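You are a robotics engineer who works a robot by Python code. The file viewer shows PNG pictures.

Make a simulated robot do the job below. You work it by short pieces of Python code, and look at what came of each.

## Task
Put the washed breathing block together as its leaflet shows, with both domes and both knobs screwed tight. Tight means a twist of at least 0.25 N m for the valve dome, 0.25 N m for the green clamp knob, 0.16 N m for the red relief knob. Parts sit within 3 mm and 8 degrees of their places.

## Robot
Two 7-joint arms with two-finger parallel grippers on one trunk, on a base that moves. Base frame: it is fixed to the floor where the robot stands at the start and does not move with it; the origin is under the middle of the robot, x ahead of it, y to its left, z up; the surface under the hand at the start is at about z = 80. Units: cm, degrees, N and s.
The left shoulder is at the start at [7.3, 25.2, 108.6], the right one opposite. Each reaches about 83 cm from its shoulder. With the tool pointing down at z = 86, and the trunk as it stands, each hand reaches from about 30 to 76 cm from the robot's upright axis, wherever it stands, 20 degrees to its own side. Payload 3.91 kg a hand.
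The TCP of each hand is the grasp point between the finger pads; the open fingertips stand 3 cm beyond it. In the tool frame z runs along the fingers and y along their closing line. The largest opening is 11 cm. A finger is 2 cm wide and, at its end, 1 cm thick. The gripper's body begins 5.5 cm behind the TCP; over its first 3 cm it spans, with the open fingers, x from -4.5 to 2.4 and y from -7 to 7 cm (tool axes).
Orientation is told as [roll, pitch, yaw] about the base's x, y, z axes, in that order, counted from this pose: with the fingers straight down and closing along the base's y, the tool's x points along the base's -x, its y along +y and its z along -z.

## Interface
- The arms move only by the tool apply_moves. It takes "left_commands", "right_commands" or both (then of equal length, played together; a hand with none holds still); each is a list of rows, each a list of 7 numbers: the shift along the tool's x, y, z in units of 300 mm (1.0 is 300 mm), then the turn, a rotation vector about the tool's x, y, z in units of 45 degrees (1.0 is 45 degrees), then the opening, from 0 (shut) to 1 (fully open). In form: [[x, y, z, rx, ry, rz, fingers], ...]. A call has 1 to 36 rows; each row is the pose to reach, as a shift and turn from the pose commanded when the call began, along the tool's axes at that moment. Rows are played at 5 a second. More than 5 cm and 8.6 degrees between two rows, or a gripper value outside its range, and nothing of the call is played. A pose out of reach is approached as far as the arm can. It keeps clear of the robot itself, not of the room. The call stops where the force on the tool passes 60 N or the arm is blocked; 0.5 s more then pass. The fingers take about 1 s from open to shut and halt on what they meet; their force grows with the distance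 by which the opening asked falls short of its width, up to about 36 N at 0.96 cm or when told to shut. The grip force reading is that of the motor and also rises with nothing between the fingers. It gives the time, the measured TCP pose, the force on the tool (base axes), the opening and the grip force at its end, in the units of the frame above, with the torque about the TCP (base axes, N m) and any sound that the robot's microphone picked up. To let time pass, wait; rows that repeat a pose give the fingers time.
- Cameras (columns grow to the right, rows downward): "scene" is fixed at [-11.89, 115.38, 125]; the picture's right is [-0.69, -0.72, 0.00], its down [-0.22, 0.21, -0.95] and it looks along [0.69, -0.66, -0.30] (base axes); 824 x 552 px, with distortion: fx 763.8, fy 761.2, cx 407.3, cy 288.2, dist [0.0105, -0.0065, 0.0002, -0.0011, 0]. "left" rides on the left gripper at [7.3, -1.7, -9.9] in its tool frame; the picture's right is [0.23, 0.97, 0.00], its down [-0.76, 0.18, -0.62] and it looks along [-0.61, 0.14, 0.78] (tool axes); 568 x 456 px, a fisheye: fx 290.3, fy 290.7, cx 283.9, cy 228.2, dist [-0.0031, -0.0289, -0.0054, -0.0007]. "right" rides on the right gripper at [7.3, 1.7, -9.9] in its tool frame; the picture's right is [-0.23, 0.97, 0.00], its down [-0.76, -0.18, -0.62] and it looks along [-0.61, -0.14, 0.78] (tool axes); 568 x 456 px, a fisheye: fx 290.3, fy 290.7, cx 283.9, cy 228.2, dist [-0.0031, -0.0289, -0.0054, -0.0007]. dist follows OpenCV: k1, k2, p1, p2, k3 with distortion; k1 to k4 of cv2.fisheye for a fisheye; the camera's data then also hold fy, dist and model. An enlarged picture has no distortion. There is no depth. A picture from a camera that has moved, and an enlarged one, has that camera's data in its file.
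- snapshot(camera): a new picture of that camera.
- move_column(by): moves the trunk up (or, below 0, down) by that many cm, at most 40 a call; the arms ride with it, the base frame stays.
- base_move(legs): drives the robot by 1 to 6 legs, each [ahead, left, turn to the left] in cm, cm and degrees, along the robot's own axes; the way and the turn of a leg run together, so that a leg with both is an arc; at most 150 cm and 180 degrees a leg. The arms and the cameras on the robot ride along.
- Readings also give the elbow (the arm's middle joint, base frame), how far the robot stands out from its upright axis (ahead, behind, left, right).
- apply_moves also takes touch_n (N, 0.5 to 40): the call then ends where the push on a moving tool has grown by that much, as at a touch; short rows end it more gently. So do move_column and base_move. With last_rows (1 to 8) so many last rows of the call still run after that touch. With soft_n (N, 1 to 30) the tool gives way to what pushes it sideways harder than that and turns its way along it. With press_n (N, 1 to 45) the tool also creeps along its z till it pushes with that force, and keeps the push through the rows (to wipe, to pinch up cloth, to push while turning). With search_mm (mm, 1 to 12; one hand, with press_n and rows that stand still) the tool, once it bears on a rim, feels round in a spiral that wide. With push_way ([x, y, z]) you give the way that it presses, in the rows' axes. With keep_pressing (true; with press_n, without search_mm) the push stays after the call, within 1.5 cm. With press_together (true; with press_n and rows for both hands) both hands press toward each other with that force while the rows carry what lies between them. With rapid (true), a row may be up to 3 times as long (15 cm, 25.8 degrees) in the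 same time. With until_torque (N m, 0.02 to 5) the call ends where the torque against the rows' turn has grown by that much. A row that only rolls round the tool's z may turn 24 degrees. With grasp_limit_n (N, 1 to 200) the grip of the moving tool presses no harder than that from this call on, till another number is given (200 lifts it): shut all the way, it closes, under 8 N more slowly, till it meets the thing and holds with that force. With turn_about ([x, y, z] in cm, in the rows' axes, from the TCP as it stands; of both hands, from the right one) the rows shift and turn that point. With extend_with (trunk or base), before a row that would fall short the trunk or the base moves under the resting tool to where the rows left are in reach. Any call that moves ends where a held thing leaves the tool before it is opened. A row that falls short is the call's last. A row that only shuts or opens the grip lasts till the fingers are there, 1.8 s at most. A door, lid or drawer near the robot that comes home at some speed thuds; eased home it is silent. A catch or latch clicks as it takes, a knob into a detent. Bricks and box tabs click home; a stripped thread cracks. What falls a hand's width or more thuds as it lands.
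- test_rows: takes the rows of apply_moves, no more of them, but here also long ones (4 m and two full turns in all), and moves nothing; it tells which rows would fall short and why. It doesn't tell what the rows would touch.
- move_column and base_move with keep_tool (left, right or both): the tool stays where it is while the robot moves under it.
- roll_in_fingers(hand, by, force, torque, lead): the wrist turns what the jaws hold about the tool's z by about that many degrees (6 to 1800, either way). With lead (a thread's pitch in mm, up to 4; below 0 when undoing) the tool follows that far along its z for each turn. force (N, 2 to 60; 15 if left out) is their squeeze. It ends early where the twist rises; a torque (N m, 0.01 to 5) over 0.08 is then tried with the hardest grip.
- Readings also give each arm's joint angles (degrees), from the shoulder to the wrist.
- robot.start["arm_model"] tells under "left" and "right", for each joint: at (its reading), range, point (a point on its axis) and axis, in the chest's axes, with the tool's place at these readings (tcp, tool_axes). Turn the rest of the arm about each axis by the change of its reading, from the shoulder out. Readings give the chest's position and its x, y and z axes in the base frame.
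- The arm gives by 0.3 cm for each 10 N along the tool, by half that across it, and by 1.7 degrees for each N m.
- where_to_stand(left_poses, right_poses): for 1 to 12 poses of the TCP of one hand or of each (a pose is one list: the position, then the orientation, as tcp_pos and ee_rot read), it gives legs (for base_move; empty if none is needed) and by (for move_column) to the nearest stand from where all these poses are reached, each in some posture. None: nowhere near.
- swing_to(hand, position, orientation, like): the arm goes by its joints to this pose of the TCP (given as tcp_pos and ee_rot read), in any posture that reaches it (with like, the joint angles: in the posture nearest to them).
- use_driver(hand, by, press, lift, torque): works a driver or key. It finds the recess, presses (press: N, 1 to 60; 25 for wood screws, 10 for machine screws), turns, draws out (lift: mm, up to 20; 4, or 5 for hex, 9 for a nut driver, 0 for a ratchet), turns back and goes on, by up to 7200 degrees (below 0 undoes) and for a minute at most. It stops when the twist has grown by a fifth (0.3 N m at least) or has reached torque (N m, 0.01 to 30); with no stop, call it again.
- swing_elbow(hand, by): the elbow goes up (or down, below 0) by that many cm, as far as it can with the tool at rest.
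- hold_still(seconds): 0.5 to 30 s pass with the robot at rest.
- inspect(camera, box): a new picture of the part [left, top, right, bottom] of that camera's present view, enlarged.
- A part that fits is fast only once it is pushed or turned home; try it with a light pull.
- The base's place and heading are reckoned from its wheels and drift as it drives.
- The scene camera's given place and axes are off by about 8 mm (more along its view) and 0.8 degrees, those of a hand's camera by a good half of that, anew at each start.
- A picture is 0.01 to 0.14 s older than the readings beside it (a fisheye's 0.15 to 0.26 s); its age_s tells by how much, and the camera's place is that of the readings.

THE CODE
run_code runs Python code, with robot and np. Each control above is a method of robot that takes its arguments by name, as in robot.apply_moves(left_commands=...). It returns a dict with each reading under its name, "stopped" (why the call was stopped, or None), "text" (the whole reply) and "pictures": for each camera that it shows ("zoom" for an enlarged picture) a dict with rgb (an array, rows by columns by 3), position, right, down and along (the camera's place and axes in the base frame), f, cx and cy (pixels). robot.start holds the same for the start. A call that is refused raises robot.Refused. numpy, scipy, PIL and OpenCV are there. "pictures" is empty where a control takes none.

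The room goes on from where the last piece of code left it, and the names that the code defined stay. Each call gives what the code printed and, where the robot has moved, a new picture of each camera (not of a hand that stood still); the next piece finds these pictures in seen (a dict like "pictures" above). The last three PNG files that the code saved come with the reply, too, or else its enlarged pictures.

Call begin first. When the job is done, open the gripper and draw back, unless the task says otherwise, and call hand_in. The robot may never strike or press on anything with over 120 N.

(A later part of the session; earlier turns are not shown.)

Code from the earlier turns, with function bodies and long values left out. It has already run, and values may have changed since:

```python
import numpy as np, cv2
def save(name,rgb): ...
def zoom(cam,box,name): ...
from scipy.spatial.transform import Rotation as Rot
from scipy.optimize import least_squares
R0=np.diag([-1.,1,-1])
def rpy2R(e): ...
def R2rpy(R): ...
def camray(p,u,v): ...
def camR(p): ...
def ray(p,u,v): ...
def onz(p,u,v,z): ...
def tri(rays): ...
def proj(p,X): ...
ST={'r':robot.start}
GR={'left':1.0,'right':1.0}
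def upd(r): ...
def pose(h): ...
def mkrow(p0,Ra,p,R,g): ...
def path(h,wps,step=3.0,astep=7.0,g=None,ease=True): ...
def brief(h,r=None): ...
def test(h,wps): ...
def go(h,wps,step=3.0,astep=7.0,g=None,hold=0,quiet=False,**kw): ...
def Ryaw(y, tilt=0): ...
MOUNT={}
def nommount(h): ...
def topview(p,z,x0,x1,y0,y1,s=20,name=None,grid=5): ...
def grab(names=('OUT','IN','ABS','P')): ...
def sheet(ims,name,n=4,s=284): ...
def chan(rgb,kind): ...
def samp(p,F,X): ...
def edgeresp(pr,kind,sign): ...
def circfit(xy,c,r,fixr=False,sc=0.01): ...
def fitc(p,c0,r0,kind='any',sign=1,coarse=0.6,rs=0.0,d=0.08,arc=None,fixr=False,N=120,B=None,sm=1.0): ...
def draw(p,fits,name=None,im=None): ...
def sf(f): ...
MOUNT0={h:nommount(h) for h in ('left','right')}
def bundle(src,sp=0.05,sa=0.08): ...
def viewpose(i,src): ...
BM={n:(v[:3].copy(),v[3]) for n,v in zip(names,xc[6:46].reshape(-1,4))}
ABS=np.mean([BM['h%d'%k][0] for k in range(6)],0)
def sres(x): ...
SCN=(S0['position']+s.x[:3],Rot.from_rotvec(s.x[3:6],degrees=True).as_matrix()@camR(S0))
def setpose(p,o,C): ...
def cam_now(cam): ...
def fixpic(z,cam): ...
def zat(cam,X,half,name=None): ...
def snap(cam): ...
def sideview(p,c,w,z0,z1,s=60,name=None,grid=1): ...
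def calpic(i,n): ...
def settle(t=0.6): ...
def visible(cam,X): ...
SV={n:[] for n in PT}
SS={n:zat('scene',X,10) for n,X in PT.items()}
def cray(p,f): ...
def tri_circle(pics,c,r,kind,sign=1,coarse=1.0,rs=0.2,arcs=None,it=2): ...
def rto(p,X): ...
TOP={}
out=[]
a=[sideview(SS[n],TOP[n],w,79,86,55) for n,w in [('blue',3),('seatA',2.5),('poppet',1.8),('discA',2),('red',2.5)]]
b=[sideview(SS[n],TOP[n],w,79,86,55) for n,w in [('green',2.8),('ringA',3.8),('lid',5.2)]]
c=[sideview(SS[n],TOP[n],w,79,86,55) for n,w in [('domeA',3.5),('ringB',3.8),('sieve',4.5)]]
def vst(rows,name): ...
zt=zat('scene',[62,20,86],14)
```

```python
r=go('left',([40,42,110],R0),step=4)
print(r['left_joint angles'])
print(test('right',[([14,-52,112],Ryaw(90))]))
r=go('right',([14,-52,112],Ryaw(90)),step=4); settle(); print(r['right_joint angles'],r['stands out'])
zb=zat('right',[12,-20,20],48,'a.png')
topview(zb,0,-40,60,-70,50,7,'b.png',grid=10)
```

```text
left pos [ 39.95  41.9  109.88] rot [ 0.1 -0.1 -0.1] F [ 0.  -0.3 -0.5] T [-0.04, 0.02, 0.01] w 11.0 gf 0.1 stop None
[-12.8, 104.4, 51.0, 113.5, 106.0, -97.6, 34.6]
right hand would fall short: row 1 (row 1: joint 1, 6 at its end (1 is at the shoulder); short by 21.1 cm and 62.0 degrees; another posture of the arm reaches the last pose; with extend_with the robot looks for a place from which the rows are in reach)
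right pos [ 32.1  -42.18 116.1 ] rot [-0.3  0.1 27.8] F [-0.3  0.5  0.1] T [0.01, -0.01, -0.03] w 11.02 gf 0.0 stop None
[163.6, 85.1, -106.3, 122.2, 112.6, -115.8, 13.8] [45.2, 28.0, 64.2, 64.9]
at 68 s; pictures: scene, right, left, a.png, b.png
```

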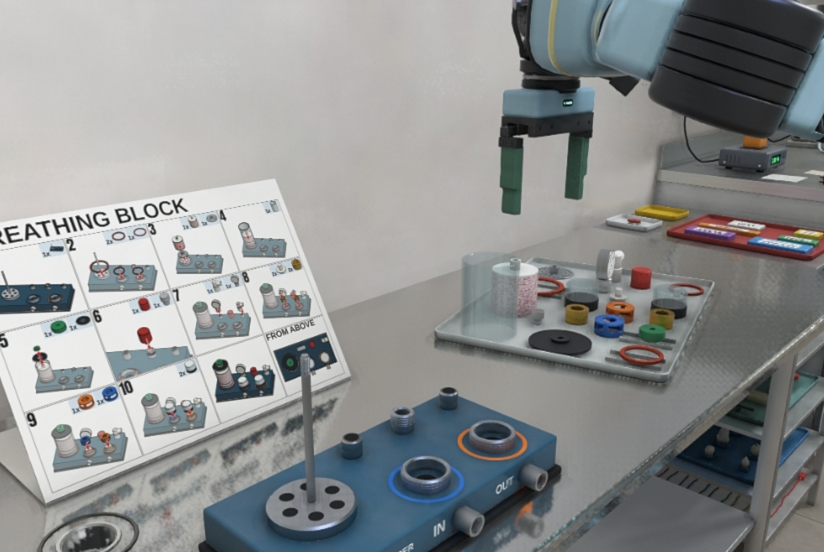

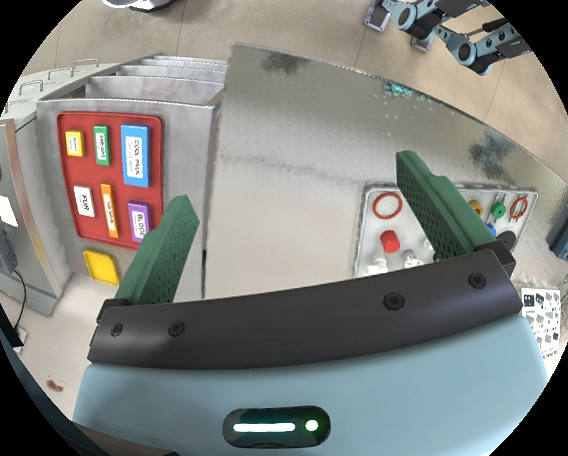

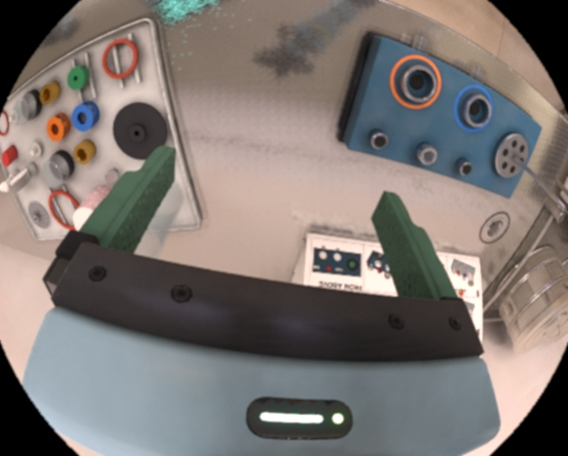

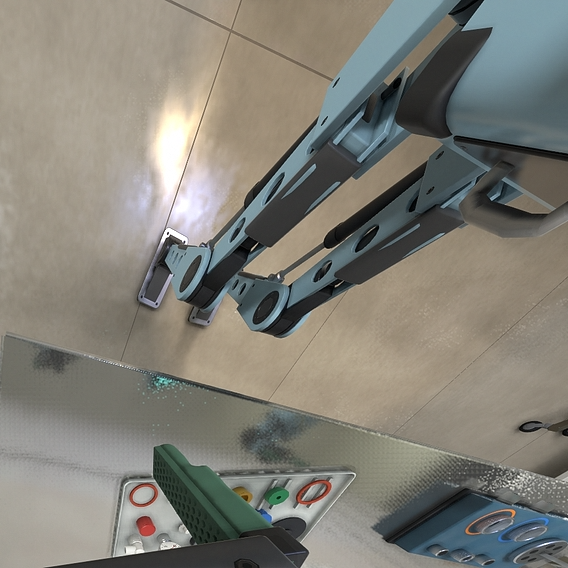

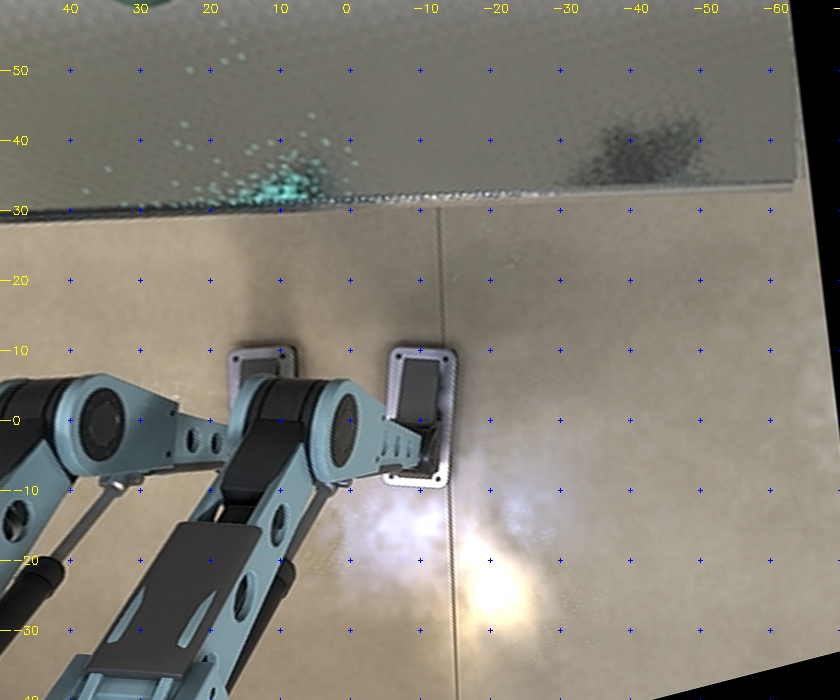

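```python
AM=robot.start['arm_model']
def rodr(a,t):
    K=np.array([[0,-a[2],a[1]],[a[2],0,-a[0]],[-a[1],a[0],0]]); return np.eye(3)+np.sin(t)*K+(1-np.cos(t))*K@K
for h in AM:
    m=AM[h]; m['ax']=[np.array(a)/np.linalg.norm(a) for a in m['axis']]; m['pt']=np.array(m['point']); m['rg']=np.array(m['range'])
    U,_,Vt=np.linalg.svd(np.array(m['tool_axes']).T); m['R']=U@Vt
def chest_now():
    r=ST['r']; U,_,Vt=np.linalg.svd(np.array(r['chest axes']).T); return np.array(r['chest position']),U@Vt
def fk(h,q,ch=None,full=False):
    m=AM[h]; t,R=chest_now() if ch is None else ch; pts=[];axs=[]
    for i in range(7):
        p=R@m['pt'][i]+t; a=R@m['ax'][i]; pts.append(p); axs.append(a)
        Q=rodr(a,np.radians(q[i]-m['at'][i])); t=Q@(t-p)+p; R=Q@R
    P=R@np.array(m['tcp'])+t
    return (P,R@m['R'],np.array(pts),np.array(axs)) if full else (P,R@m['R'])
print(fk('left',ST['r']['left_joint angles'])[0],R2rpy(fk('left',ST['r']['left_joint angles'])[1]),pose('left')[0])
def ik(h,P,R,q0,ch=None,it=80,center=0.3):
    m=AM[h]; q=np.array(q0,float); lo,hi=m['rg'].T; mid=(lo+hi)/2; hw=(hi-lo)/2
    for k in range(it):
        p,Rc,pts,axs=fk(h,q,ch,True)
        e=np.concatenate([np.array(P)-p,20*Rot.from_matrix(R@Rc.T).as_rotvec()])
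        J=np.vstack([np.cross(axs,p-pts).T,20*axs.T])
        Jp=J.T@np.linalg.inv(J@J.T+0.5*np.eye(6)); dq=Jp@e
        if k<it-12:
            n=np.linalg.svd(J)[2][-1]; g=-((q-mid)/hw)**5*center; dq+=n*(n@g)
        dq=np.degrees(dq); dq*=min(1,12/max(1e-9,np.abs(dq).max())); q=np.clip(q+dq,lo+1,hi-1)
    p,Rc=fk(h,q,ch); err=np.linalg.norm(np.array(P)-p)+20*np.linalg.norm(Rot.from_matrix(R@Rc.T).as_rotvec())
    return q,err,np.minimum(q-lo,hi-q).min()
def stance(x,y,hd,up=8):
    pitch=30.7-0.9*up; Rz=Rot.from_euler('z',hd,degrees=True).as_matrix()
    return Rz@np.array([5.5-0.24*up,0,109.7+up])+[x,y,0],Rz@Rot.from_euler('y',pitch,degrees=True).as_matrix()
TG={'sieve':([72,-8,84],Ryaw(-30)),'sieveHi':([72,-8,98],Ryaw(-30)),'ringB':([49,-16,83.5],Ryaw(-30)),'elbow':([62,-13,88],Ryaw(-30)),'green':([41,10,84.5],Ryaw(0)),'ringA':([38.5,18,84],Ryaw(0)),'OUT':([33.6,58,88],Ryaw(0)),'absHi':([36.8,79.2,114],Ryaw(0)),'abs':([36.8,79.2,97],Ryaw(0)),'absTilt':([35,79.2,87],Ryaw(0,-40)),'absTiltHi':([35,79.2,104],Ryaw(0,-40))}
for st in [(5,5,-30,8),(6,4,-35,4),(8,4,-25,6),(8,2,-20,4)]:
    ch=stance(*st); print(st,'shoulder',ch[0]+ch[1]@[2,25.2,0])
    for n,(P,R) in TG.items():
        q,e,mg=ik('left',P,R,[45,95,-10,70,95,-85,0],ch); print('  ',n,np.round(q).astype(int),'err %.2f margin %.0f'%(e,mg))
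```

```text
[ 39.99  42.01 109.96] [ 0.16 -0.08 -0.06] [ 40.07  42.02 109.98]
(5, 5, -30, 8) shoulder [ 22.29  24.12 116.9 ]
   sieve [ 96  20 -79  49  74 -83  28] err 0.00 margin 32
   sieveHi [113  24 -89  57  89 -91  32] err 0.00 margin 24
   ringB [ 98  17 -93  88  75 -82  73] err 0.00 margin 33
   elbow [103  22 -89  72  81 -84  51] err 0.00 margin 31
   green [ 80  59 -86 141  60 -88 112] err 0.00 margin 3
   ringA [ 51  76 -65 143  52 -85 104] err 7.71 margin 1
   OUT [  60  139 -112  120  114  -23  -14] err 0.00 margin 8
   absHi [ 85 137 -75  57 110 -97 -46] err 0.00 margin 10
   abs [102 136 -97  66 104 -80 -42] err 0.00 margin 11
   absTilt [ 126  146 -108   67  123  -55  -71] err 9.02 margin 1
   absTiltHi [140 146 -65  73  87 -94 -50] err 3.35 margin 1
(6, 4, -35, 4) shoulder [ 25.63  21.02 112.79]
   sieve [104  37 -85  71  81 -84  39] err 0.00 margin 31
   sieveHi [-43 145  63  74 110 -81  38] err 0.00 margin 2
   ringB [107  26 -95 102  79 -83  82] err 0.00 margin 32
   elbow [111  34 -91  88  85 -85  59] err 0.00 margin 30
   green [ 81  70 -79 143  64 -90 117] err 9.46 margin 1
   ringA [ 41 100 -54 143  53 -71 110] err 22.26 margin 1
   OUT [  64  146 -119  118  133  -26  -37] err 2.77 margin 1
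   absHi [  86  137  -75   37  109 -103  -60] err 0.00 margin 10
   abs [106 141 -94  56 104 -86 -51] err 0.00 margin 6
   absTilt [135 146 -90  64 109 -70 -68] err 19.69 margin 1
   absTiltHi [ 138  146  -50   60   82 -102  -58] err 1.44 margin 1
(8, 4, -25, 6) shoulder [ 23.97  24.36 114.85]
   sieve [101  18 -84  57  78 -84  34] err 0.00 margin 31
   sieveHi [118  21 -90  62  92 -91  36] err 0.00 margin 24
   ringB [103  11 -96  91  77 -82  76] err 0.00 margin 33
   elbow [107  17 -92  77  84 -84  55] err 0.00 margin 31
   green [ 90  54 -93 143  63 -89 117] err 2.03 margin 1
   ringA [ 62  73 -72 143  53 -90 106] err 12.45 margin 1
   OUT [  60  141 -107  123  114  -25  -16] err 0.00 margin 6
   absHi [ 82 135 -71  57 112 -98 -48] err 0.00 margin 12
   abs [100 134 -94  68 105 -81 -43] err 0.00 margin 13
   absTilt [ 129  146 -104   69  119  -59  -69] err 6.16 margin 1
   absTiltHi [135 146 -69  73  96 -90 -50] err 1.22 margin 1
(8, 2, -20, 4) shoulder [ 22.56  23.52 112.79]
   sieve [105  14 -86  56  80 -85  31] err 0.00 margin 30
   sieveHi [-53 146  79  66 102 -87  37] err 19.86 margin 1
   ringB [107   8 -96  92  80 -83  75] err 0.00 margin 31
   elbow [112  14 -92  76  86 -86  53] err 0.00 margin 29
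   green [ 99  52 -95 143  68 -89 114] err 2.60 margin 1
   ringA [ 72  73 -75 143  60 -90 102] err 12.74 margin 1
   OUT [ 68 141 -99 121 110 -38 -13] err 0.00 margin 6
   absHi [  75  128  -62   48  114 -101  -51] err 0.00 margin 14
   abs [ 98 127 -88  64 106 -84 -44] err 0.00 margin 20
   absTilt [ 134  144 -100   67  113  -65  -65] err 0.00 margin 3
   absTiltHi [129 140 -72  70 104 -85 -51] err 0.00 margin 7
at 68 s; pictures: none, as the robot has not moved
```

```python
TT={n:([TOP[n][0],TOP[n][1],max(84,TOP[n][2]+1)],Ryaw(0)) for n in TOP}
for st in [(4,-25,-12,6),(4,-30,-15,6)]:
    ch=stance(*st); print(st,'shoulder',ch[0]+ch[1]@[2,25.2,0])
    for n,(P,R) in TT.items():
        q,e,mg=ik('left',P,R,[80,50,-70,90,80,-85,40],ch); q2,e2,mg2=ik('left',[P[0],P[1],104],R,q,ch); print('  ',n,np.round(q).astype(int),'err %.2f margin %.0f'%(e,mg),'| hi',np.round(q2).astype(int),'%.2f %.0f'%(e2,mg2))
for st in [(0,3,0,6)]:
    ch=stance(*st)
    for n in ('OUT','absHi','abs','absTilt','absTiltHi'):
        P,R=TG[n]; q,e,mg=ik('left',P,R,[80,50,-70,90,80,-85,40],ch); print('  ',n,np.round(q).astype(int),'err %.2f margin %.0f'%(e,mg))
p=snap('right')
print('bin',onz(p,135,6,30),'table corner',onz(p,235,45,80),'trolley',onz(p,40,100,75))
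r=go('right',([36,-42,116],Ryaw(-40)),step=4); settle()
p=snap('right'); save('a.png',p['rgb'])
```

```text
(4, -25, -12, 6) shoulder [ 14.98  -1.57 114.85]
   blue [ 64  89 -61 120  78 -72  45] err 0.00 margin 24 | hi [  63   92  -24  122   99 -101   44] 0.00 14
   orange [ 79  77 -72 120  75 -79  55] err 0.00 margin 24 | hi [ 119   79  -78  122   99 -102   56] 0.00 13
   green [ 55  97 -59 133  73 -65  54] err 0.00 margin 11 | hi [ 56 116 -26 136 111 -79  43] 0.00 8
   lid [ 60  94 -59 105  87 -66  24] err 0.00 margin 39 | hi [ 45 113 -24 107 110 -81  19] 0.00 34
   cart [101  68 -80  81  85 -87  24] err 0.00 margin 28 | hi [ 124   67  -87   80   91 -101   24] 0.00 14
   ringA [ 54 110 -67 129  80 -50  39] err 0.00 margin 15 | hi [ 76 123 -49 132 109 -81  27] 0.00 12
   seatA [ 78  79 -69 107  79 -78  40] err 0.00 margin 37 | hi [ 116   81  -77  109   95 -103   41] 0.00 12
   seatB [ 72  81 -69 133  70 -78  65] err 0.00 margin 11 | hi [ 114   83  -70  136  103 -103   66] 0.00 8
   poppet [ 80  78 -68  93  82 -78  27] err 0.00 margin 37 | hi [ 117   80  -79   96   92 -103   28] 0.00 12
   red [101  46 -90 104  78 -83  71] err 0.00 margin 32 | hi [128  46 -92 105 100 -94  71] 0.00 21
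   discA [ 93  62 -83 110  76 -82  61] err 0.00 margin 33 | hi [126  63 -89 112  99 -98  62] 0.00 17
   discB [ 95  55 -89 123  72 -83  81] err 0.00 margin 21 | hi [128  56 -89 126 103 -95  82] 0.00 18
   ringL [ 97  51 -81  74  81 -82  35] err 0.00 margin 33 | hi [125  53 -91  76  94 -98  36] 0.00 17
   ringB [ 99  44 -93 116  74 -83  86] err 0.00 margin 28 | hi [129  45 -91 118 102 -93  86] 0.00 22
   tube [ 95  80 -71  81  87 -89  13] err 0.00 margin 26 | hi [ 118   79  -79   79   88 -104   12] 0.00 11
   domeA [ 93  68 -80 104  80 -82  48] err 0.00 margin 33 | hi [ 124   69  -87  105   96 -100   49] 0.00 15
   domeB [ 91  69 -83 131  73 -84  74] err 0.00 margin 13 | hi [125  70 -84 131 103 -99  75] 0.00 13
   gauge [105  55 -88 101  83 -85  59] err 0.00 margin 30 | hi [127  54 -91 101  98 -97  59] 0.00 18
   elbow [106  42 -90  92  83 -84  62] err 0.00 margin 31 | hi [127  42 -93  91  99 -95  61] 0.00 20
   sieve [100  33 -82  59  80 -83  38] err 0.00 margin 32 | hi [124  35 -92  62  95 -96  39] 0.00 19
(4, -30, -15, 6) shoulder [ 16.19  -7.18 114.85]
   blue [ 57 100 -61 117  84 -61  36] err 0.00 margin 27 | hi [ 57 116 -34 119 110 -80  28] 0.00 25
   orange [ 64  89 -61 119  78 -72  47] err 0.00 margin 25 | hi [  62   92  -23  121   99 -101   46] 0.00 14
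   green [ 53 109 -66 130  79 -52  44] err 0.00 margin 14 | hi [ 75 122 -47 132 110 -81  31] 0.00 12
   lid [ 60 102 -66  99  96 -58  13] err 0.00 margin 45 | hi [ 60 115 -42 101 110 -82   9] 0.00 32
   cart [ 95  76 -74  78  86 -86  17] err 0.00 margin 29 | hi [ 121   75  -83   77   89 -103   17] 0.00 12
   ringA [ 56 117 -77 123  88 -42  26] err 0.00 margin 21 | hi [ 85 129 -61 126 108 -83  15] 0.00 18
   seatA [ 66  89 -60 105  84 -71  32] err 0.00 margin 39 | hi [  69   91  -31  107   95 -103   32] 0.00 12
   seatB [ 56  95 -59 133  73 -66  57] err 0.00 margin 11 | hi [ 53 116 -23 135 111 -79  47] 0.00 9
   poppet [ 69  85 -61  90  87 -73  19] err 0.00 margin 42 | hi [  99   87  -59   92   90 -105   19] 0.00 10
   red [ 97  58 -86 109  77 -82  67] err 0.00 margin 33 | hi [127  59 -90 111  99 -97  68] 0.00 18
   discA [ 85  73 -75 112  76 -80  54] err 0.00 margin 32 | hi [ 122   75  -83  114   97 -101   55] 0.00 14
   discB [ 87  68 -81 128  71 -82  75] err 0.00 margin 16 | hi [125  70 -84 130 102 -99  76] 0.00 14
   ringL [ 93  61 -78  76  81 -81  30] err 0.00 margin 34 | hi [ 124   62  -89   78   92 -100   31] 0.00 15
   ringB [ 95  57 -88 123  72 -83  81] err 0.00 margin 21 | hi [128  58 -89 125 102 -96  82] 0.00 19
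   tube [ 85  86 -62  75  88 -87   3] err 0.00 margin 28 | hi [ 111   84  -70   73   85 -105    3] 0.00 10
   domeA [ 84  78 -70 104  81 -80  41] err 0.00 margin 35 | hi [ 118   79  -79  105   94 -103   41] 0.00 12
   domeB [ 75  82 -68 133  74 -80  66] err 0.00 margin 11 | hi [ 113   83  -71  134  102 -103   67] 0.00 10
   gauge [100  66 -83 105  82 -85  53] err 0.00 margin 30 | hi [125  66 -88 104  96 -99  54] 0.00 16
   elbow [103  54 -87  97  82 -84  58] err 0.00 margin 31 | hi [126  54 -91  97  97 -97  58] 0.00 18
   sieve [ 98  45 -81  66  80 -82  36] err 0.00 margin 33 | hi [125  46 -92  68  94 -97  37] 0.00 18
   OUT [ 62 100 -57 111  91 -68  13] err 0.00 margin 33
   absHi [ 141   73  -81   39   67 -114  -39] err 1.37 margin 1
   abs [ 96  84 -64  55  85 -94 -30] err 0.00 margin 21
   absTilt [ 116  104 -115   72  134  -37  -57] err 0.00 margin 30
   absTiltHi [111 108 -81  77 112 -61 -36] err 0.00 margin 39
bin [ 20.04 -97.35  30.  ] table corner [ 28.22 -51.04  80.  ] trolley [ 42.25 -97.88  75.  ]
right pos [ 35.83 -42.14 116.01] rot [ -0.3   0.3 -39.9] F [0.1 0.3 0.2] T [-0.01, 0.02, 0.02] w 11.02 gf 0.0 stop None
at 71 s; pictures: scene, right, a.png
```

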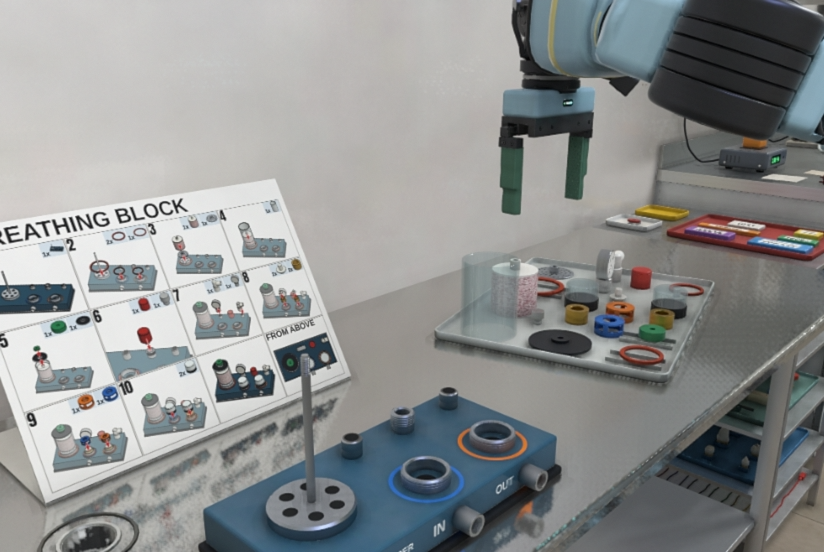

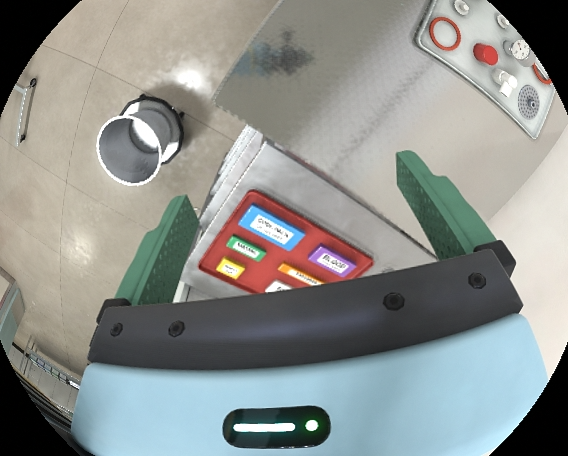

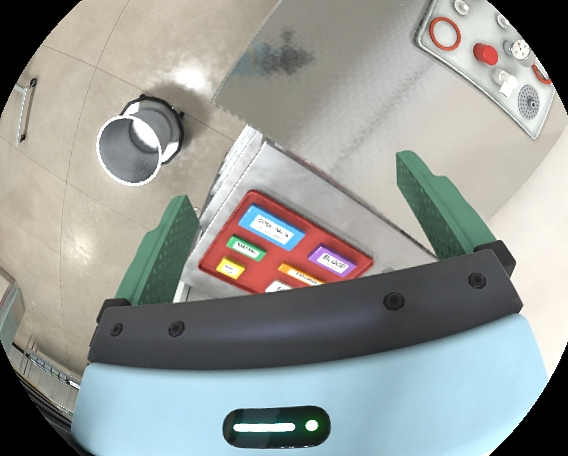

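```python
OFF=[np.eye(3),np.zeros(3)]
EST={'left':None,'right':None}
def w_(P,R): return OFF[0]@P+OFF[1],OFF[0]@R
def meas(h):
    r=ST['r']; return w_(np.array(r[h+'_tcp_pos'],float),rpy2R(r[h+'_ee_rot']))
def pose(h): return EST[h] if EST[h] is not None else meas(h)
def Rmean(A,Bm,w=0.5): return A@Rot.from_rotvec(Rot.from_matrix(A.T@Bm).as_rotvec()*w).as_matrix()
def brief(h,r=None):
    r=r or ST['r']; P,R=meas(h)
    print(h,'pos',P,'rot',np.round(R2rpy(R),1),'F',np.array(r[h+'_wrist_force']),'T',r[h+'_ft_torque'],'w',r[h+'_gripper_width'],'gf',r[h+'_grip_force'],'q',np.round(r[h+'_joint angles']).astype(int).tolist(),'stop',r.get('stopped'))
    extra=[l for l in r['text'].split('\n') if not any(l.startswith(k) for k in ('clock','left_','right_','trunk travel','robot x','stands out','chest ','left joints allow','right joints allow'))]
    if extra: print('   >>',' | '.join(extra))
def go(h,wps,step=3.0,astep=7.0,g=None,hold=0,quiet=False,ease=True,**kw):
    if isinstance(wps,tuple): wps=[wps]
    if g is not None: GR[h]=g
    pts=path(h,wps,step,astep,ease=ease); pts+=[pts[-1]]*hold; tgt=pts[-1]
    p0,Ra=pose(h); dist=np.linalg.norm(tgt[0]-p0)+0.2*np.degrees(Rot.from_matrix(Ra.T@tgt[1]).magnitude())
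    while pts:
        ch,pts=pts[:36],pts[36:]
        r=upd(robot.apply_moves(**{h+'_commands':[mkrow(p0,Ra,p,R,GR[h]) for p,R in ch]},**kw))
        p0,Ra=ch[-1]
        if r.get('stopped'): break
    M=meas(h); e=np.linalg.norm(M[0]-tgt[0]); ea=np.degrees(Rot.from_matrix(M[1].T@tgt[1]).magnitude())
    if r.get('stopped') or e>0.45 or ea>1.2 or any(k in kw for k in('press_n','soft_n','until_torque')):
        EST[h]=None
        if not r.get('stopped') and not kw: print('!! off target by %.2f cm %.1f deg'%(e,ea)); r['short']=True
    elif dist<4: EST[h]=tgt
    else: EST[h]=((tgt[0]+M[0])/2,Rmean(tgt[1],M[1]))
    if not quiet or r.get('stopped') or r.get('short'): brief(h)
    return r
def rel(d,h='left',**kw):
    P,R=pose(h); return go(h,(P+np.array(d,float),R),**kw)
def grip(w,h='left',n=3,quiet=False,**kw):
    GR[h]=float(np.clip(w/11,0,1))
    r=upd(robot.apply_moves(**{h+'_commands':[[0,0,0,0,0,0,GR[h]]]*n},**kw))
    if not quiet: brief(h)
    return r
def fixpic(z,cam):
    if cam=='scene': z=setpose(z,*SCN); z['cam']=cam; return z
    t0,M0=MOUNT0[cam]; Rc=camR(z)@M0.T; Pc=z['position']-Rc@t0; Pc,Rc=w_(Pc,Rc); P,R=meas(cam)
    if np.linalg.norm(P-Pc)<0.45: P=(P+Pc)/2; R=Rmean(R,Rc)
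    else: print('pose mismatch',P,Pc); P,R=Pc,Rc
    t,M=MOUNT[cam]; z=setpose(z,P+R@t,R@M); z['tcp']=(P,R); z['cam']=cam; return z
def withtcp(z,P,R):
    t,M=MOUNT[z['cam']]; z=setpose(z,P+R@t,R@M); z['tcp']=(P,R); return z
def base_world():
    x,y,hd=ST['r']['robot x, y, heading']; P=OFF[0]@np.array([x,y,0])+OFF[1]
    return P[0],P[1],hd+np.degrees(np.arctan2(OFF[0][1,0],OFF[0][0,0]))
def drive(x,y):
    bx,by,hd=base_world(); a=np.radians(hd); d=np.array([x-bx,y-by])
    leg=[float(d[0]*np.cos(a)+d[1]*np.sin(a)),float(-d[0]*np.sin(a)+d[1]*np.cos(a)),float(-hd) if abs(hd)>2 else 0.0]
    r=upd(robot.base_move(legs=[leg])); EST['left']=EST['right']=None
    print('base',np.round(base_world(),2)); brief('left'); return r
def chest_now():
    r=ST['r']; U,_,Vt=np.linalg.svd(np.array(r['chest axes']).T); return w_(np.array(r['chest position']),U@Vt)
r=go('left',([42,36,104],R0))
r=drive(4,-22); settle(1.0); brief('left')
print(test('left',[([39,18,96],Ryaw(17)),([38.5,18,84],Ryaw(17))]))
```

```text
left pos [ 41.79  35.95 103.89] rot [-0.3  0.1 -0.1] F [ 0.4 -0.6  0.4] T [-0.02, -0.02, 0.06] w 11.0 gf 0.0 q [-22, 113, 49, 118, 104, -83, 44] stop None
base [  3.92 -22.99   0.  ]
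left pos [ 45.88  12.81 103.93] rot [-0.2  0.  -0.1] F [0.  0.1 0.5] T [0.0, 0.0, 0.03] w 11.0 gf 0.1 q [-22, 113, 49, 118, 104, -83, 44] stop None
left pos [ 45.65  13.11 103.87] rot [-0.3  0.  -0.1] F [ 0.2 -0.3  0.2] T [0.0, -0.01, 0.0] w 11.0 gf 0.0 q [-22, 113, 49, 118, 104, -83, 44] stop None
every row is in reach
at 76 s; pictures: scene, right, left
```

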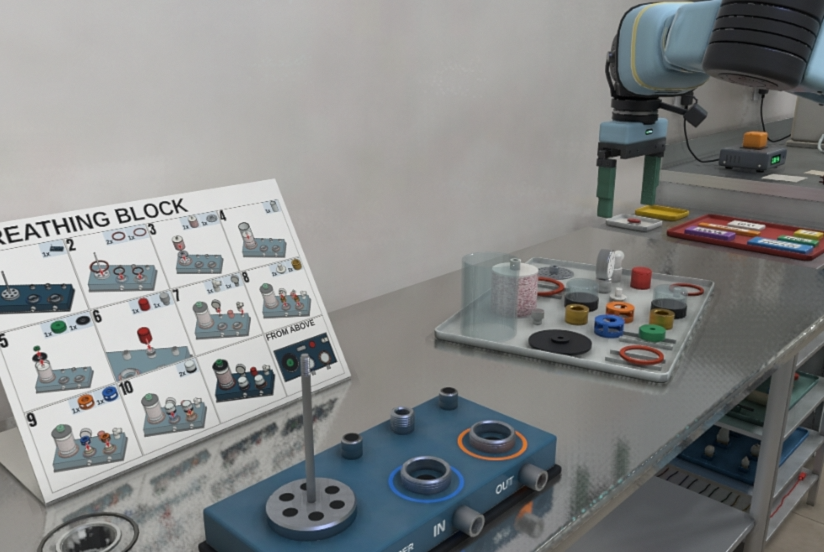

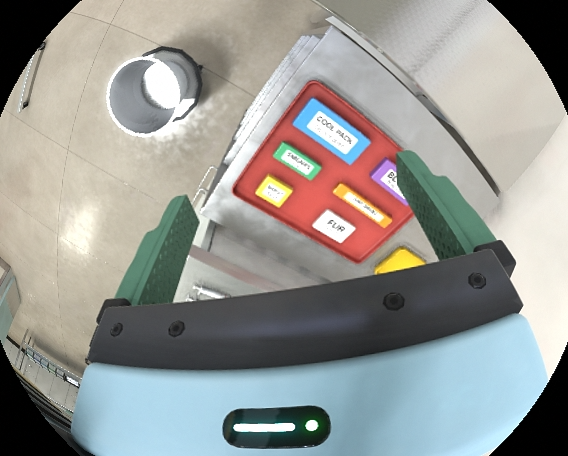

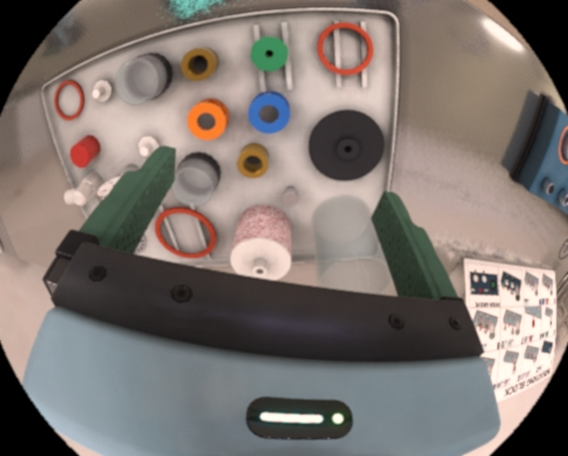

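```python
for n,r0,k in [('green',0.43,'dark'),('lid',0.45,'dark'),('cart',0.45,'dark')]:
    z=zat('left',TOP[n],4); f=fitc(z,TOP[n],r0,k,coarse=1.5,rs=0.04); print(n,sf(f),f['c']-TOP[n])
r=go('left',([40,18,93],Ryaw(17)),g=8.2/11); settle()
z=zat('left',TOP['ringA'],5)
fo=fitc(z,[38.45,18.1,81.5],3.05,'red',1,coarse=1.5,rs=0.08,arc=(-80,110)); fi=fitc(z,[38.45,18.1,81.5],2.47,'red',-1,coarse=1.5,rs=0.08,arc=(110,280)); print(sf(fo));print(sf(fi))
draw(z,[fo,fi],'a.png')
topview(z,81.5,33.5,43.5,13,23,60,'b.png',grid=1)
```

```text
green c [40.889, 10.479, 82.567] r 0.348 inl 0.72 rms 0.013 [-0.06  0.07  0.  ]
lid c [49.891, 21.941, 81.805] r 0.478 inl 0.84 rms 0.007 [ 0.04 -0.06  0.  ]
cart c [64.801, 14.453, 89.559] r 0.474 inl 1.00 rms 0.003 [-0.09  0.01  0.  ]
left pos [40.15 17.83 93.  ] rot [ 0.1 -0.1 16.7] F [0.  0.5 0.1] T [0.01, 0.02, -0.04] w 8.23 gf 0.1 q [-26, 97, 38, 126, 86, -78, 58] stop None
c [38.466, 18.028, 81.5] r 3.089 inl 1.00 rms 0.004
c [38.436, 18.002, 81.5] r 2.449 inl 1.00 rms 0.004
at 78 s; pictures: scene, left, a.png, b.png
```

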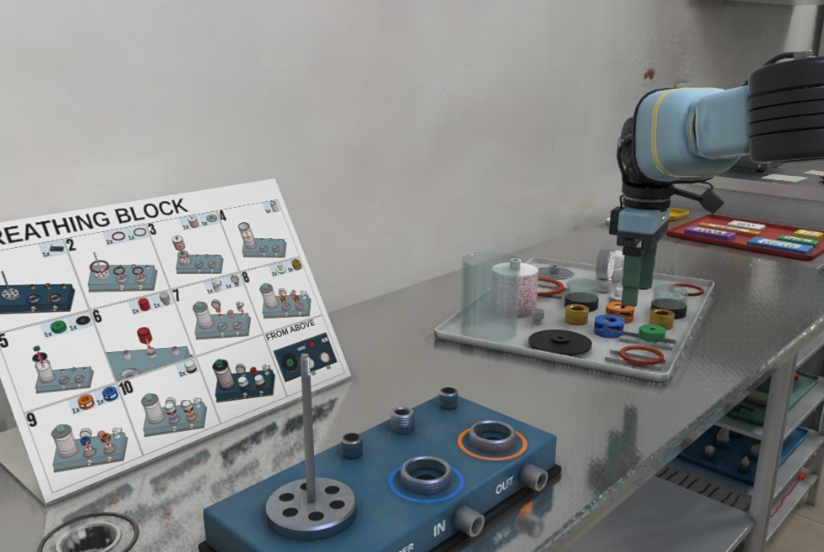

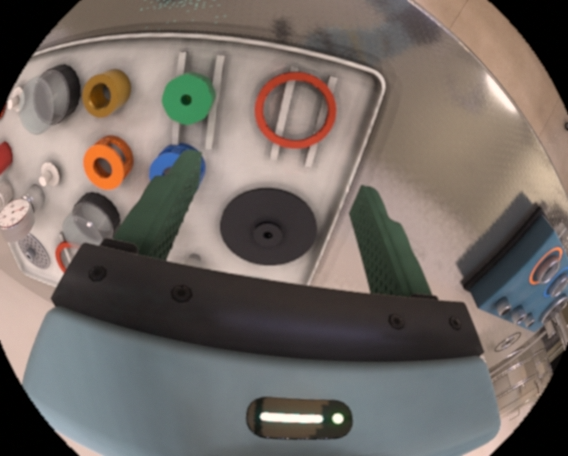

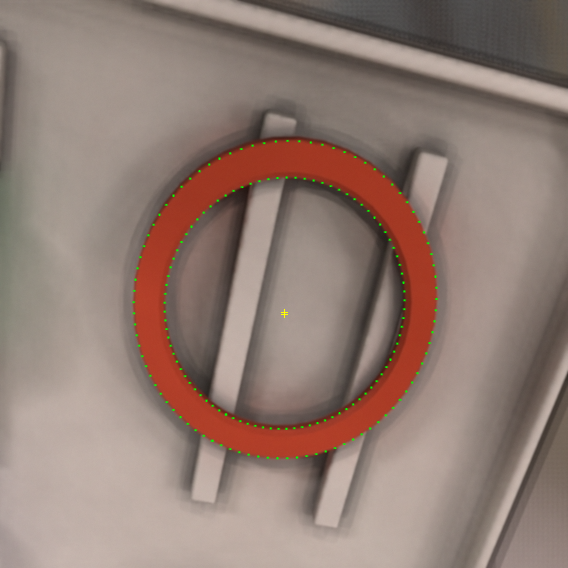

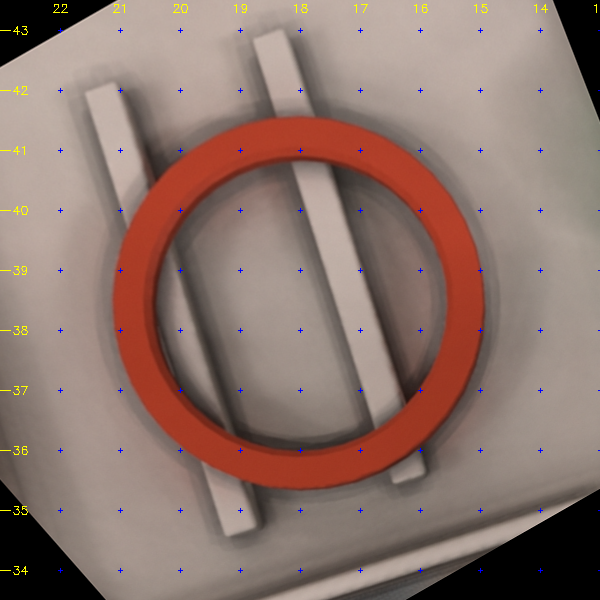

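```python
c=np.array([38.45,18.02])
r=go('left',([c[0],c[1],85.5],Ryaw(17)),step=2.5); settle()
zs=zat('scene',[c[0],c[1],82],8); a=sideview(zs,c,5.5,79,85,70)
r=go('left',([c[0],c[1],83.0],Ryaw(17)),step=0.15,touch_n=2.5); print(r['text'])
r=settle(); brief('left')
zs=zat('scene',[c[0],c[1],82],8); b=sideview(zs,c,5.5,79,85,70); vst([[a],[b]],'a.png')
```

```text
left pos [38.52 17.93 85.56] rot [ 0.2  0.1 17.4] F [ 0.6 -0.4 -0.1] T [-0.03, 0.01, 0.02] w 8.23 gf 0.0 q [-34, 99, 31, 125, 78, -65, 61] stop None
left pos [38.65 18.05 83.41] rot [ 0.2  0.1 17.4] F [-0.1  0.1  0.2] T [0.03, 0.01, 0.03] w 8.23 gf 0.1 q [-37, 101, 30, 123, 76, -61, 62] stop stopped in row 17 (left hand): the force on the tool changed by as much as was asked; the commanded pose now lies on the row's line, as far along as the tool got
   >> stopped in row 17 (left hand): the force on the tool changed by as much as was asked; the commanded pose now lies on the row's line, as far along as the tool got
clock: 84.6
left_tcp_pos: [38.65, 18.05, 83.41]
left_ee_rot: [0.2, 0.1, 17.4]
left_wrist_force: [-0.1, 0.1, 0.2]
left_ft_torque: [0.03, 0.01, 0.03]
left_gripper_width: 8.23
left_grip_force: 0.1
left_joint angles: [-37.1, 101.4, 29.6, 123.2, 76.1, -60.6, 62.5]
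left_elbow: [18.11, 34.78, 118.05]
right_tcp_pos: [40.0, -65.11, 116.12]
right_ee_rot: [-0.1, 0.3, -39.8]
right_wrist_force: [-0.8, -0.3, -1.0]
right_ft_torque: [0.02, -0.02, -0.02]
right_gripper_width: 11.02
right_grip_force: 0.1
right_joint angles: [152.9, 79.6, -98.5, 114.9, 110.3, -114.0, 79.0]
right_elbow: [16.64, -80.17, 121.94]
left joints allow a turn about the tool's z of: [240.0, -110.0]
trunk travel left (down, up): [-42.6, 8.8]
robot x, y, heading: [3.91, -22.94, -0.0]
stands out: [41.5, 28.0, 65.0, 64.2]
chest position: [7.8, -22.94, 117.35]
chest axes: [[0.9142, 0.0008, -0.4052], [-0.0008, 1.0, 0.0], [0.4052, 0.0003, 0.9142]]
stopped in row 17 (left hand): the force on the tool changed by as much as was asked; the commanded pose now lies on the row's line, as far along as the tool got
left pos [38.64 18.05 83.41] rot [ 0.2  0.1 17.4] F [-0.5 -1.1  0.8] T [-0.01, 0.0, 0.01] w 8.23 gf 0.1 q [-37, 101, 30, 123, 76, -61, 63] stop None
at 85 s; pictures: scene, left, a.png
```

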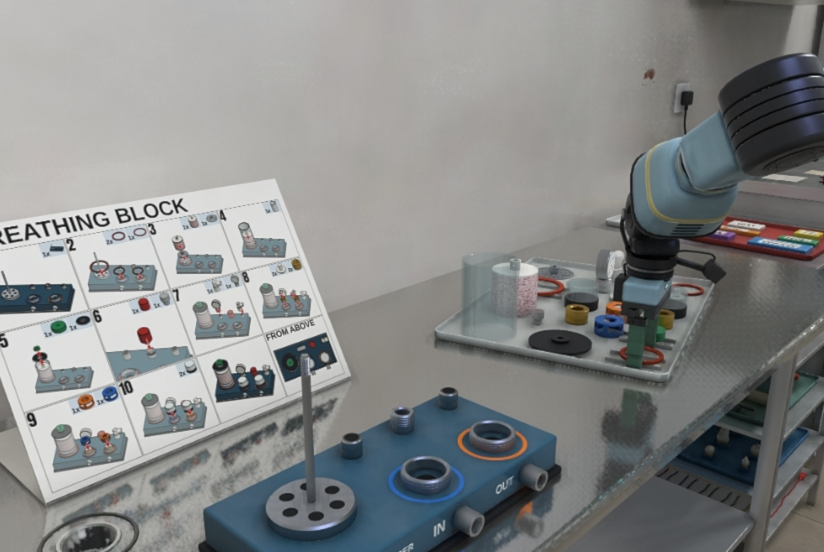

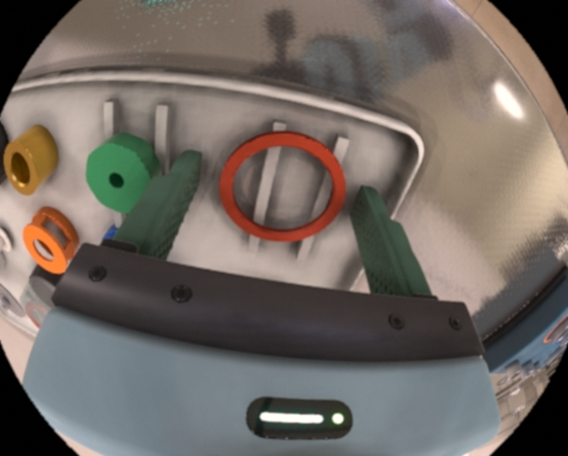

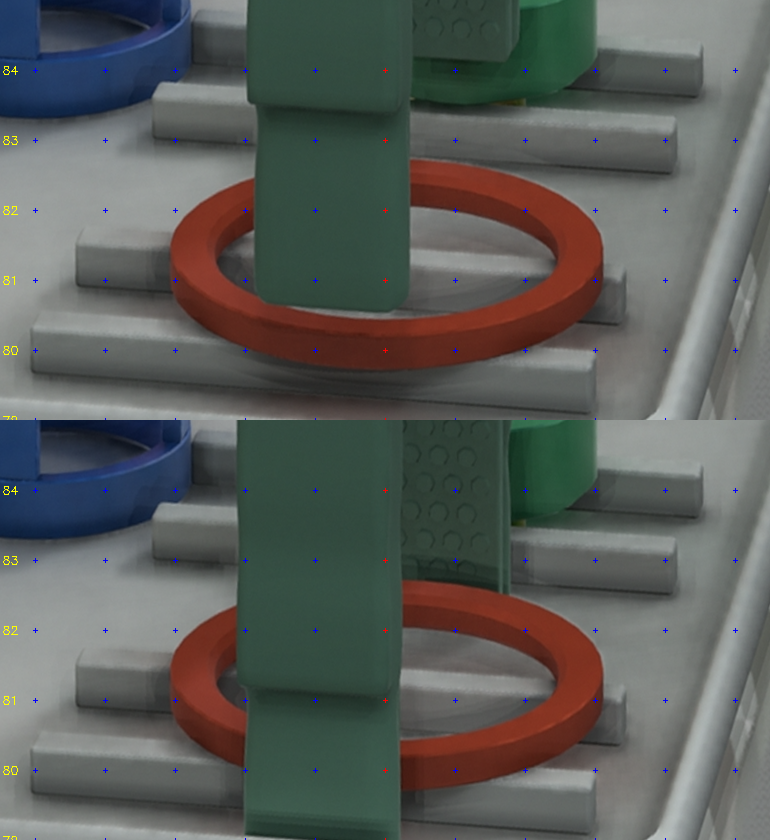

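```python
def intool(z,X): P,R=z['tcp']; return R.T@(X-P)
def viewdir(z,c):
    d=np.array(c)[:2]-z['position'][:2]; return np.degrees(np.arctan2(d[1],d[0]))
def fitring(z,c,ro=3.085,ri=2.45,coarse=0.5):
    a=viewdir(z,c)
    fo=fitc(z,c,ro,'red',1,coarse=coarse,rs=0.06,arc=(a-65,a+65)); fi=fitc(z,c,ri,'red',-1,coarse=coarse,rs=0.06,arc=(a+100,a+260))
    return fo,fi
r=rel([0,0,0.5],step=0.3); settle()
z=zat('left',[c[0],c[1],81.5],4.5); fo,fi=fitring(z,[c[0],c[1],81.5]); print(sf(fo),intool(z,fo['c']));print(sf(fi),intool(z,fi['c']))
t=(intool(z,fo['c'])+intool(z,fi['c']))/2; P,R=pose('left'); r=rel(R@[t[0],t[1],0],hold=2)
r=grip(0,grasp_limit_n=14,n=8); settle()
z=zat('left',[c[0],c[1],81.5],4.5); fo,fi=fitring(z,[c[0],c[1],81.5]); print(sf(fo),intool(z,fo['c']));print(sf(fi),intool(z,fi['c']))
a=draw(z,[fo,fi])
r=rel([0,0,4],step=1); settle()
P,R=pose('left'); t=intool(z,fo['c'])
z2=zat('left',P+R@t,4.5); P,R=z2['tcp']; fo,fi=fitring(z2,P+R@t); print(sf(fo),intool(z2,fo['c']));print(sf(fi),intool(z2,fi['c']))
sheet([a,draw(z2,[fo,fi])],'a.png',n=2,s=560)
```

```text
left pos [38.37 17.77 83.93] rot [ 0.1  0.1 17.4] F [ 0.3  0.8 -0.1] T [0.01, 0.01, 0.02] w 8.23 gf 0.1 q [-36, 101, 30, 124, 76, -62, 62] stop None
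c [38.352, 18.043, 81.5] r 3.078 inl 1.00 rms 0.006 [-0.06  0.17  2.4 ]
c [38.29, 18.007, 81.5] r 2.440 inl 1.00 rms 0.004 [0.01 0.15 2.4 ]
left pos [38.42 18.   84.  ] rot [ 0.3  0.  16.8] F [-0.3 -0.4  0.2] T [-0.01, -0.03, 0.02] w 8.23 gf 0.0 q [-36, 100, 30, 124, 76, -62, 62] stop None
left pos [38.42 17.99 84.  ] rot [ 0.2  0.  16.7] F [-0.1 -0.9  0. ] T [0.01, -0.03, -0.02] w 6.03 gf 13.6 q [-36, 100, 30, 124, 76, -62, 61] stop None
c [38.493, 18.119, 81.5] r 3.091 inl 1.00 rms 0.005 [ 0.   -0.    2.44]
c [38.437, 18.089, 81.5] r 2.447 inl 1.00 rms 0.004 [ 0.06 -0.02  2.44]
left pos [38.36 18.13 88.02] rot [ 0.2 -0.1 16.7] F [0.3 0.4 1.6] T [0.0, -0.03, -0.04] w 6.03 gf 13.5 q [-29, 96, 32, 126, 80, -71, 59] stop None
c [38.408, 18.146, 85.545] r 3.080 inl 1.00 rms 0.005 [-0.01 -0.    2.44]
c [38.337, 18.116, 85.545] r 2.457 inl 1.00 rms 0.005 [ 0.06 -0.01  2.44]
at 93 s; pictures: scene, left, a.png
```

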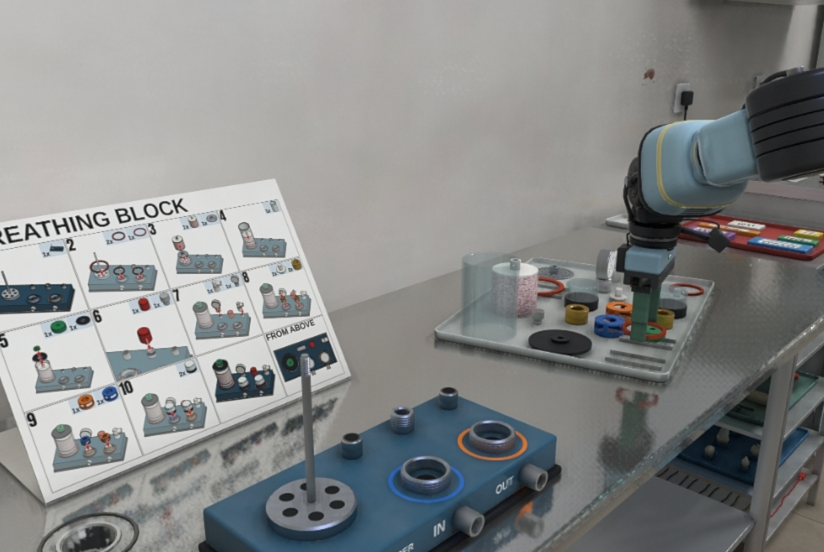

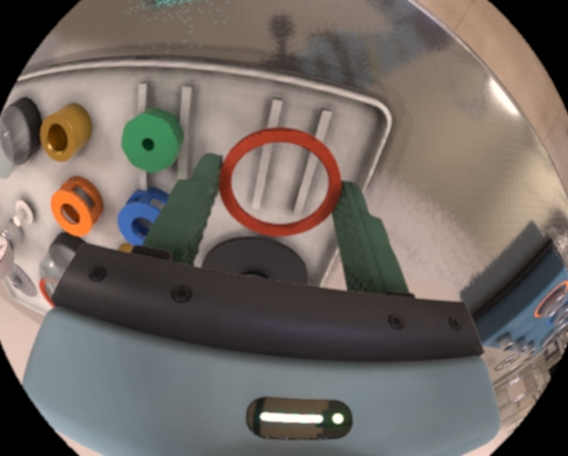

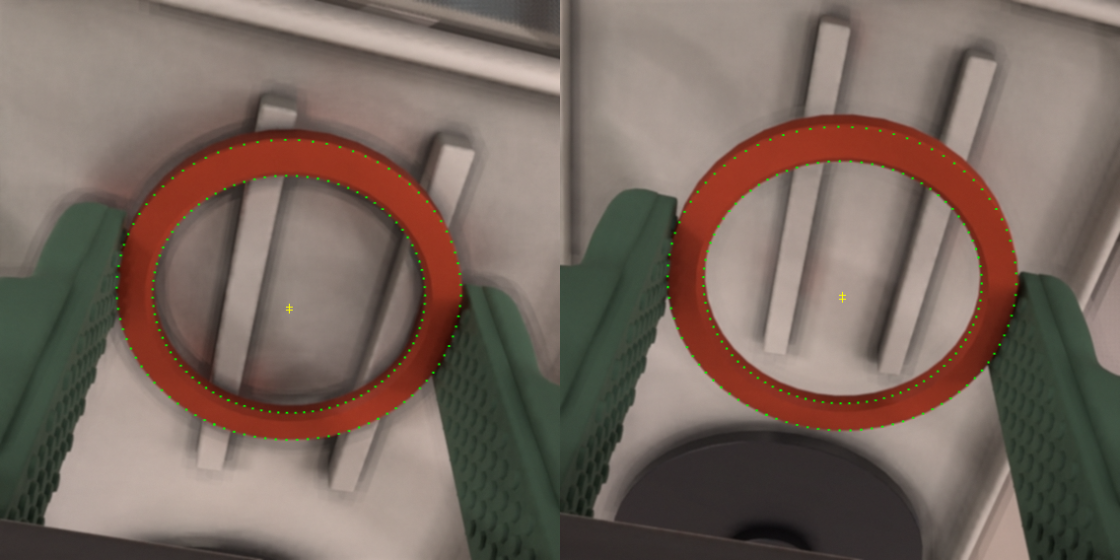

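```python
KIND={'OUT':'red','IN':'blue','p1':'dark','p3':'dark','p2':'any',**{'h%d'%k:'dark' for k in range(6)}}
def edges(p,n,coarse):
    c,r0=BM[n]; f=fitc(p,c,r0,KIND[n],coarse=coarse,rs=0.0 if coarse<0.5 else 0.03,fixr=False)
    if f is None or f['inl']<(0.3 if r0>2 else 0.6) or abs(f['r']-r0)>0.06: return None
    pts=f['pts'][::max(1,len(f['pts'])//24)]; v=(pts-p['position'])@camR(p)
    return n,v/np.linalg.norm(v,axis=1)[:,None],f
def solvepose(obs,P0,R0_,sxy=0.5,sz=0.1,srp=0.08,syaw=0.3):
    t,M=MOUNT['left']
    def res(x):
        R=Rot.from_rotvec(x[3:],degrees=True).as_matrix()@R0_; o=P0+x[:3]+R@t; out=[]
        for n,v,f in obs:
            c,r=BM[n]; dd=v@(R@M).T; X=o+dd*((c[2]-o[2])/dd[:,2])[:,None]
            out.append((np.hypot(X[:,0]-c[0],X[:,1]-c[1])-r)/0.02)
        return np.concatenate(out+[x/np.array([sxy,sxy,sz,srp,srp,syaw])])
    s=least_squares(res,np.zeros(6),loss='soft_l1'); x=s.x
    return P0+x[:3],Rot.from_rotvec(x[3:],degrees=True).as_matrix()@R0_,x,0.02*s.fun[:-6].std()
def locate(feats,coarse=0.4,setoff=False,show=None,quiet=False,wait=0.6):
    if wait: settle(wait)
    obs=[];pics=[];T=[]
    for n in feats:
        X=ABS if n=='ABS' else BM[n][0]
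        uv=proj(cam_now('left'),X)[0]
        if not(15<uv[0]<553 and 5<uv[1]<285): continue
        p=zat('left',X,{'ABS':4.5,'OUT':5,'IN':5}.get(n,3.5)); T.append(p['tcp']); fs=[]
        for m in (['h%d'%k for k in range(6)] if n=='ABS' else [n]):
            e=edges(p,m,coarse)
            if e: obs.append(e); fs.append(e[2])
        pics.append((p,fs))
    if not obs: print('locate: nothing found'); return None
    P0,R0_=T[0]; P,R,x,rms=solvepose(obs,P0,R0_,syaw=0.3 if setoff else 0.1)
    EST['left']=(P,R)
    if setoff:
        Q=Rot.from_euler('z',x[5],degrees=True).as_matrix(); OFF[1]=Q@(OFF[1]-P0)+P0+[x[0],x[1],0]; OFF[0]=Q@OFF[0]
    if not quiet: print('loc',[(o[0],round(o[2]['inl'],2)) for o in obs],'corr',x,'rms %.3f'%rms,'P',np.round(P,3).tolist(),'rot',R2rpy(R))
    if show: sheet([draw(withtcp(p,P,R),[BM[k] for k in BM]) for p,fs in pics],show,n=min(3,len(pics)),s=460)
    return P,R
HELD=np.array([0.03,-0.01,2.92])   # bottom centre of the held part, tool frame
def tcp_for(X,R,held=None): return np.array(X,float)-R@(HELD if held is None else held)
def servo(X,R,feats,tol=0.03,n=4,zt=False):
    for k in range(n):
        if locate(feats,quiet=True) is None: return None
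        P,Rc=pose('left'); e=np.array(X)-(P+Rc@HELD); ea=Rot.from_matrix(R@Rc.T).as_rotvec(degrees=True)
        print('  servo err',np.round(e,3).tolist(),'ang',ea)
        if np.hypot(e[0],e[1])<tol and np.hypot(ea[0],ea[1])<0.35: return e
        if k==n-1: return e
        Rn=R if np.linalg.norm(ea)>0.25 else Rc
        go('left',(tcp_for([X[0],X[1],X[2] if zt else (P+Rc@HELD)[2]],Rn),Rn),hold=2,quiet=True)
r=go('left',[([39,18,98],Ryaw(17)),([44,20,104],Ryaw(20))])
r=drive(0,5); settle(1.0)
cI=BM['IN'][0]; cO=BM['OUT'][0]; Rp=Ryaw(46)
r=go('left',[([34,60,102],Rp),(tcp_for([cI[0],cI[1],92],Rp),Rp)])
locate(['IN','OUT','p1','p3','ABS'],coarse=1.0,setoff=True,show='a.png')
```

```text
left pos [ 43.89  20.02 103.99] rot [-0.2 -0.1 19.8] F [-0.1  0.4 -0.7] T [0.0, 0.02, 0.01] w 6.03 gf 13.6 q [-17, 101, 47, 116, 100, -91, 53] stop None
base [0.22 4.45 0.6 ]
left pos [ 39.7   47.51 104.09] rot [ 0.1  0.  20.1] F [-0.5  0.9 -0.7] T [0.02, 0.0, 0.02] w 6.03 gf 13.5 q [-17, 101, 47, 116, 100, -91, 54] stop None
left pos [33.29 68.34 94.75] rot [-0.4  0.2 46. ] F [-0.5 -0.3  0.4] T [-0.01, -0.01, -0.01] w 6.03 gf 13.4 q [-14, 76, 44, 95, 80, -97, 41] stop None
loc [('IN', np.float64(0.89)), ('OUT', np.float64(0.88)), ('p3', np.float64(0.99)), ('h0', np.float64(0.83)), ('h1', np.float64(0.62)), ('h2', np.float64(1.0)), ('h3', np.float64(1.0)), ('h4', np.float64(1.0)), ('h5', np.float64(1.0))] corr [ 0.14  0.1  -0.03  0.09  0.01 -0.04] rms 0.005 P [33.412, 68.365, 94.733] rot [-0.3   0.21 46.04]
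at 104 s; pictures: scene, right, left, a.png
```

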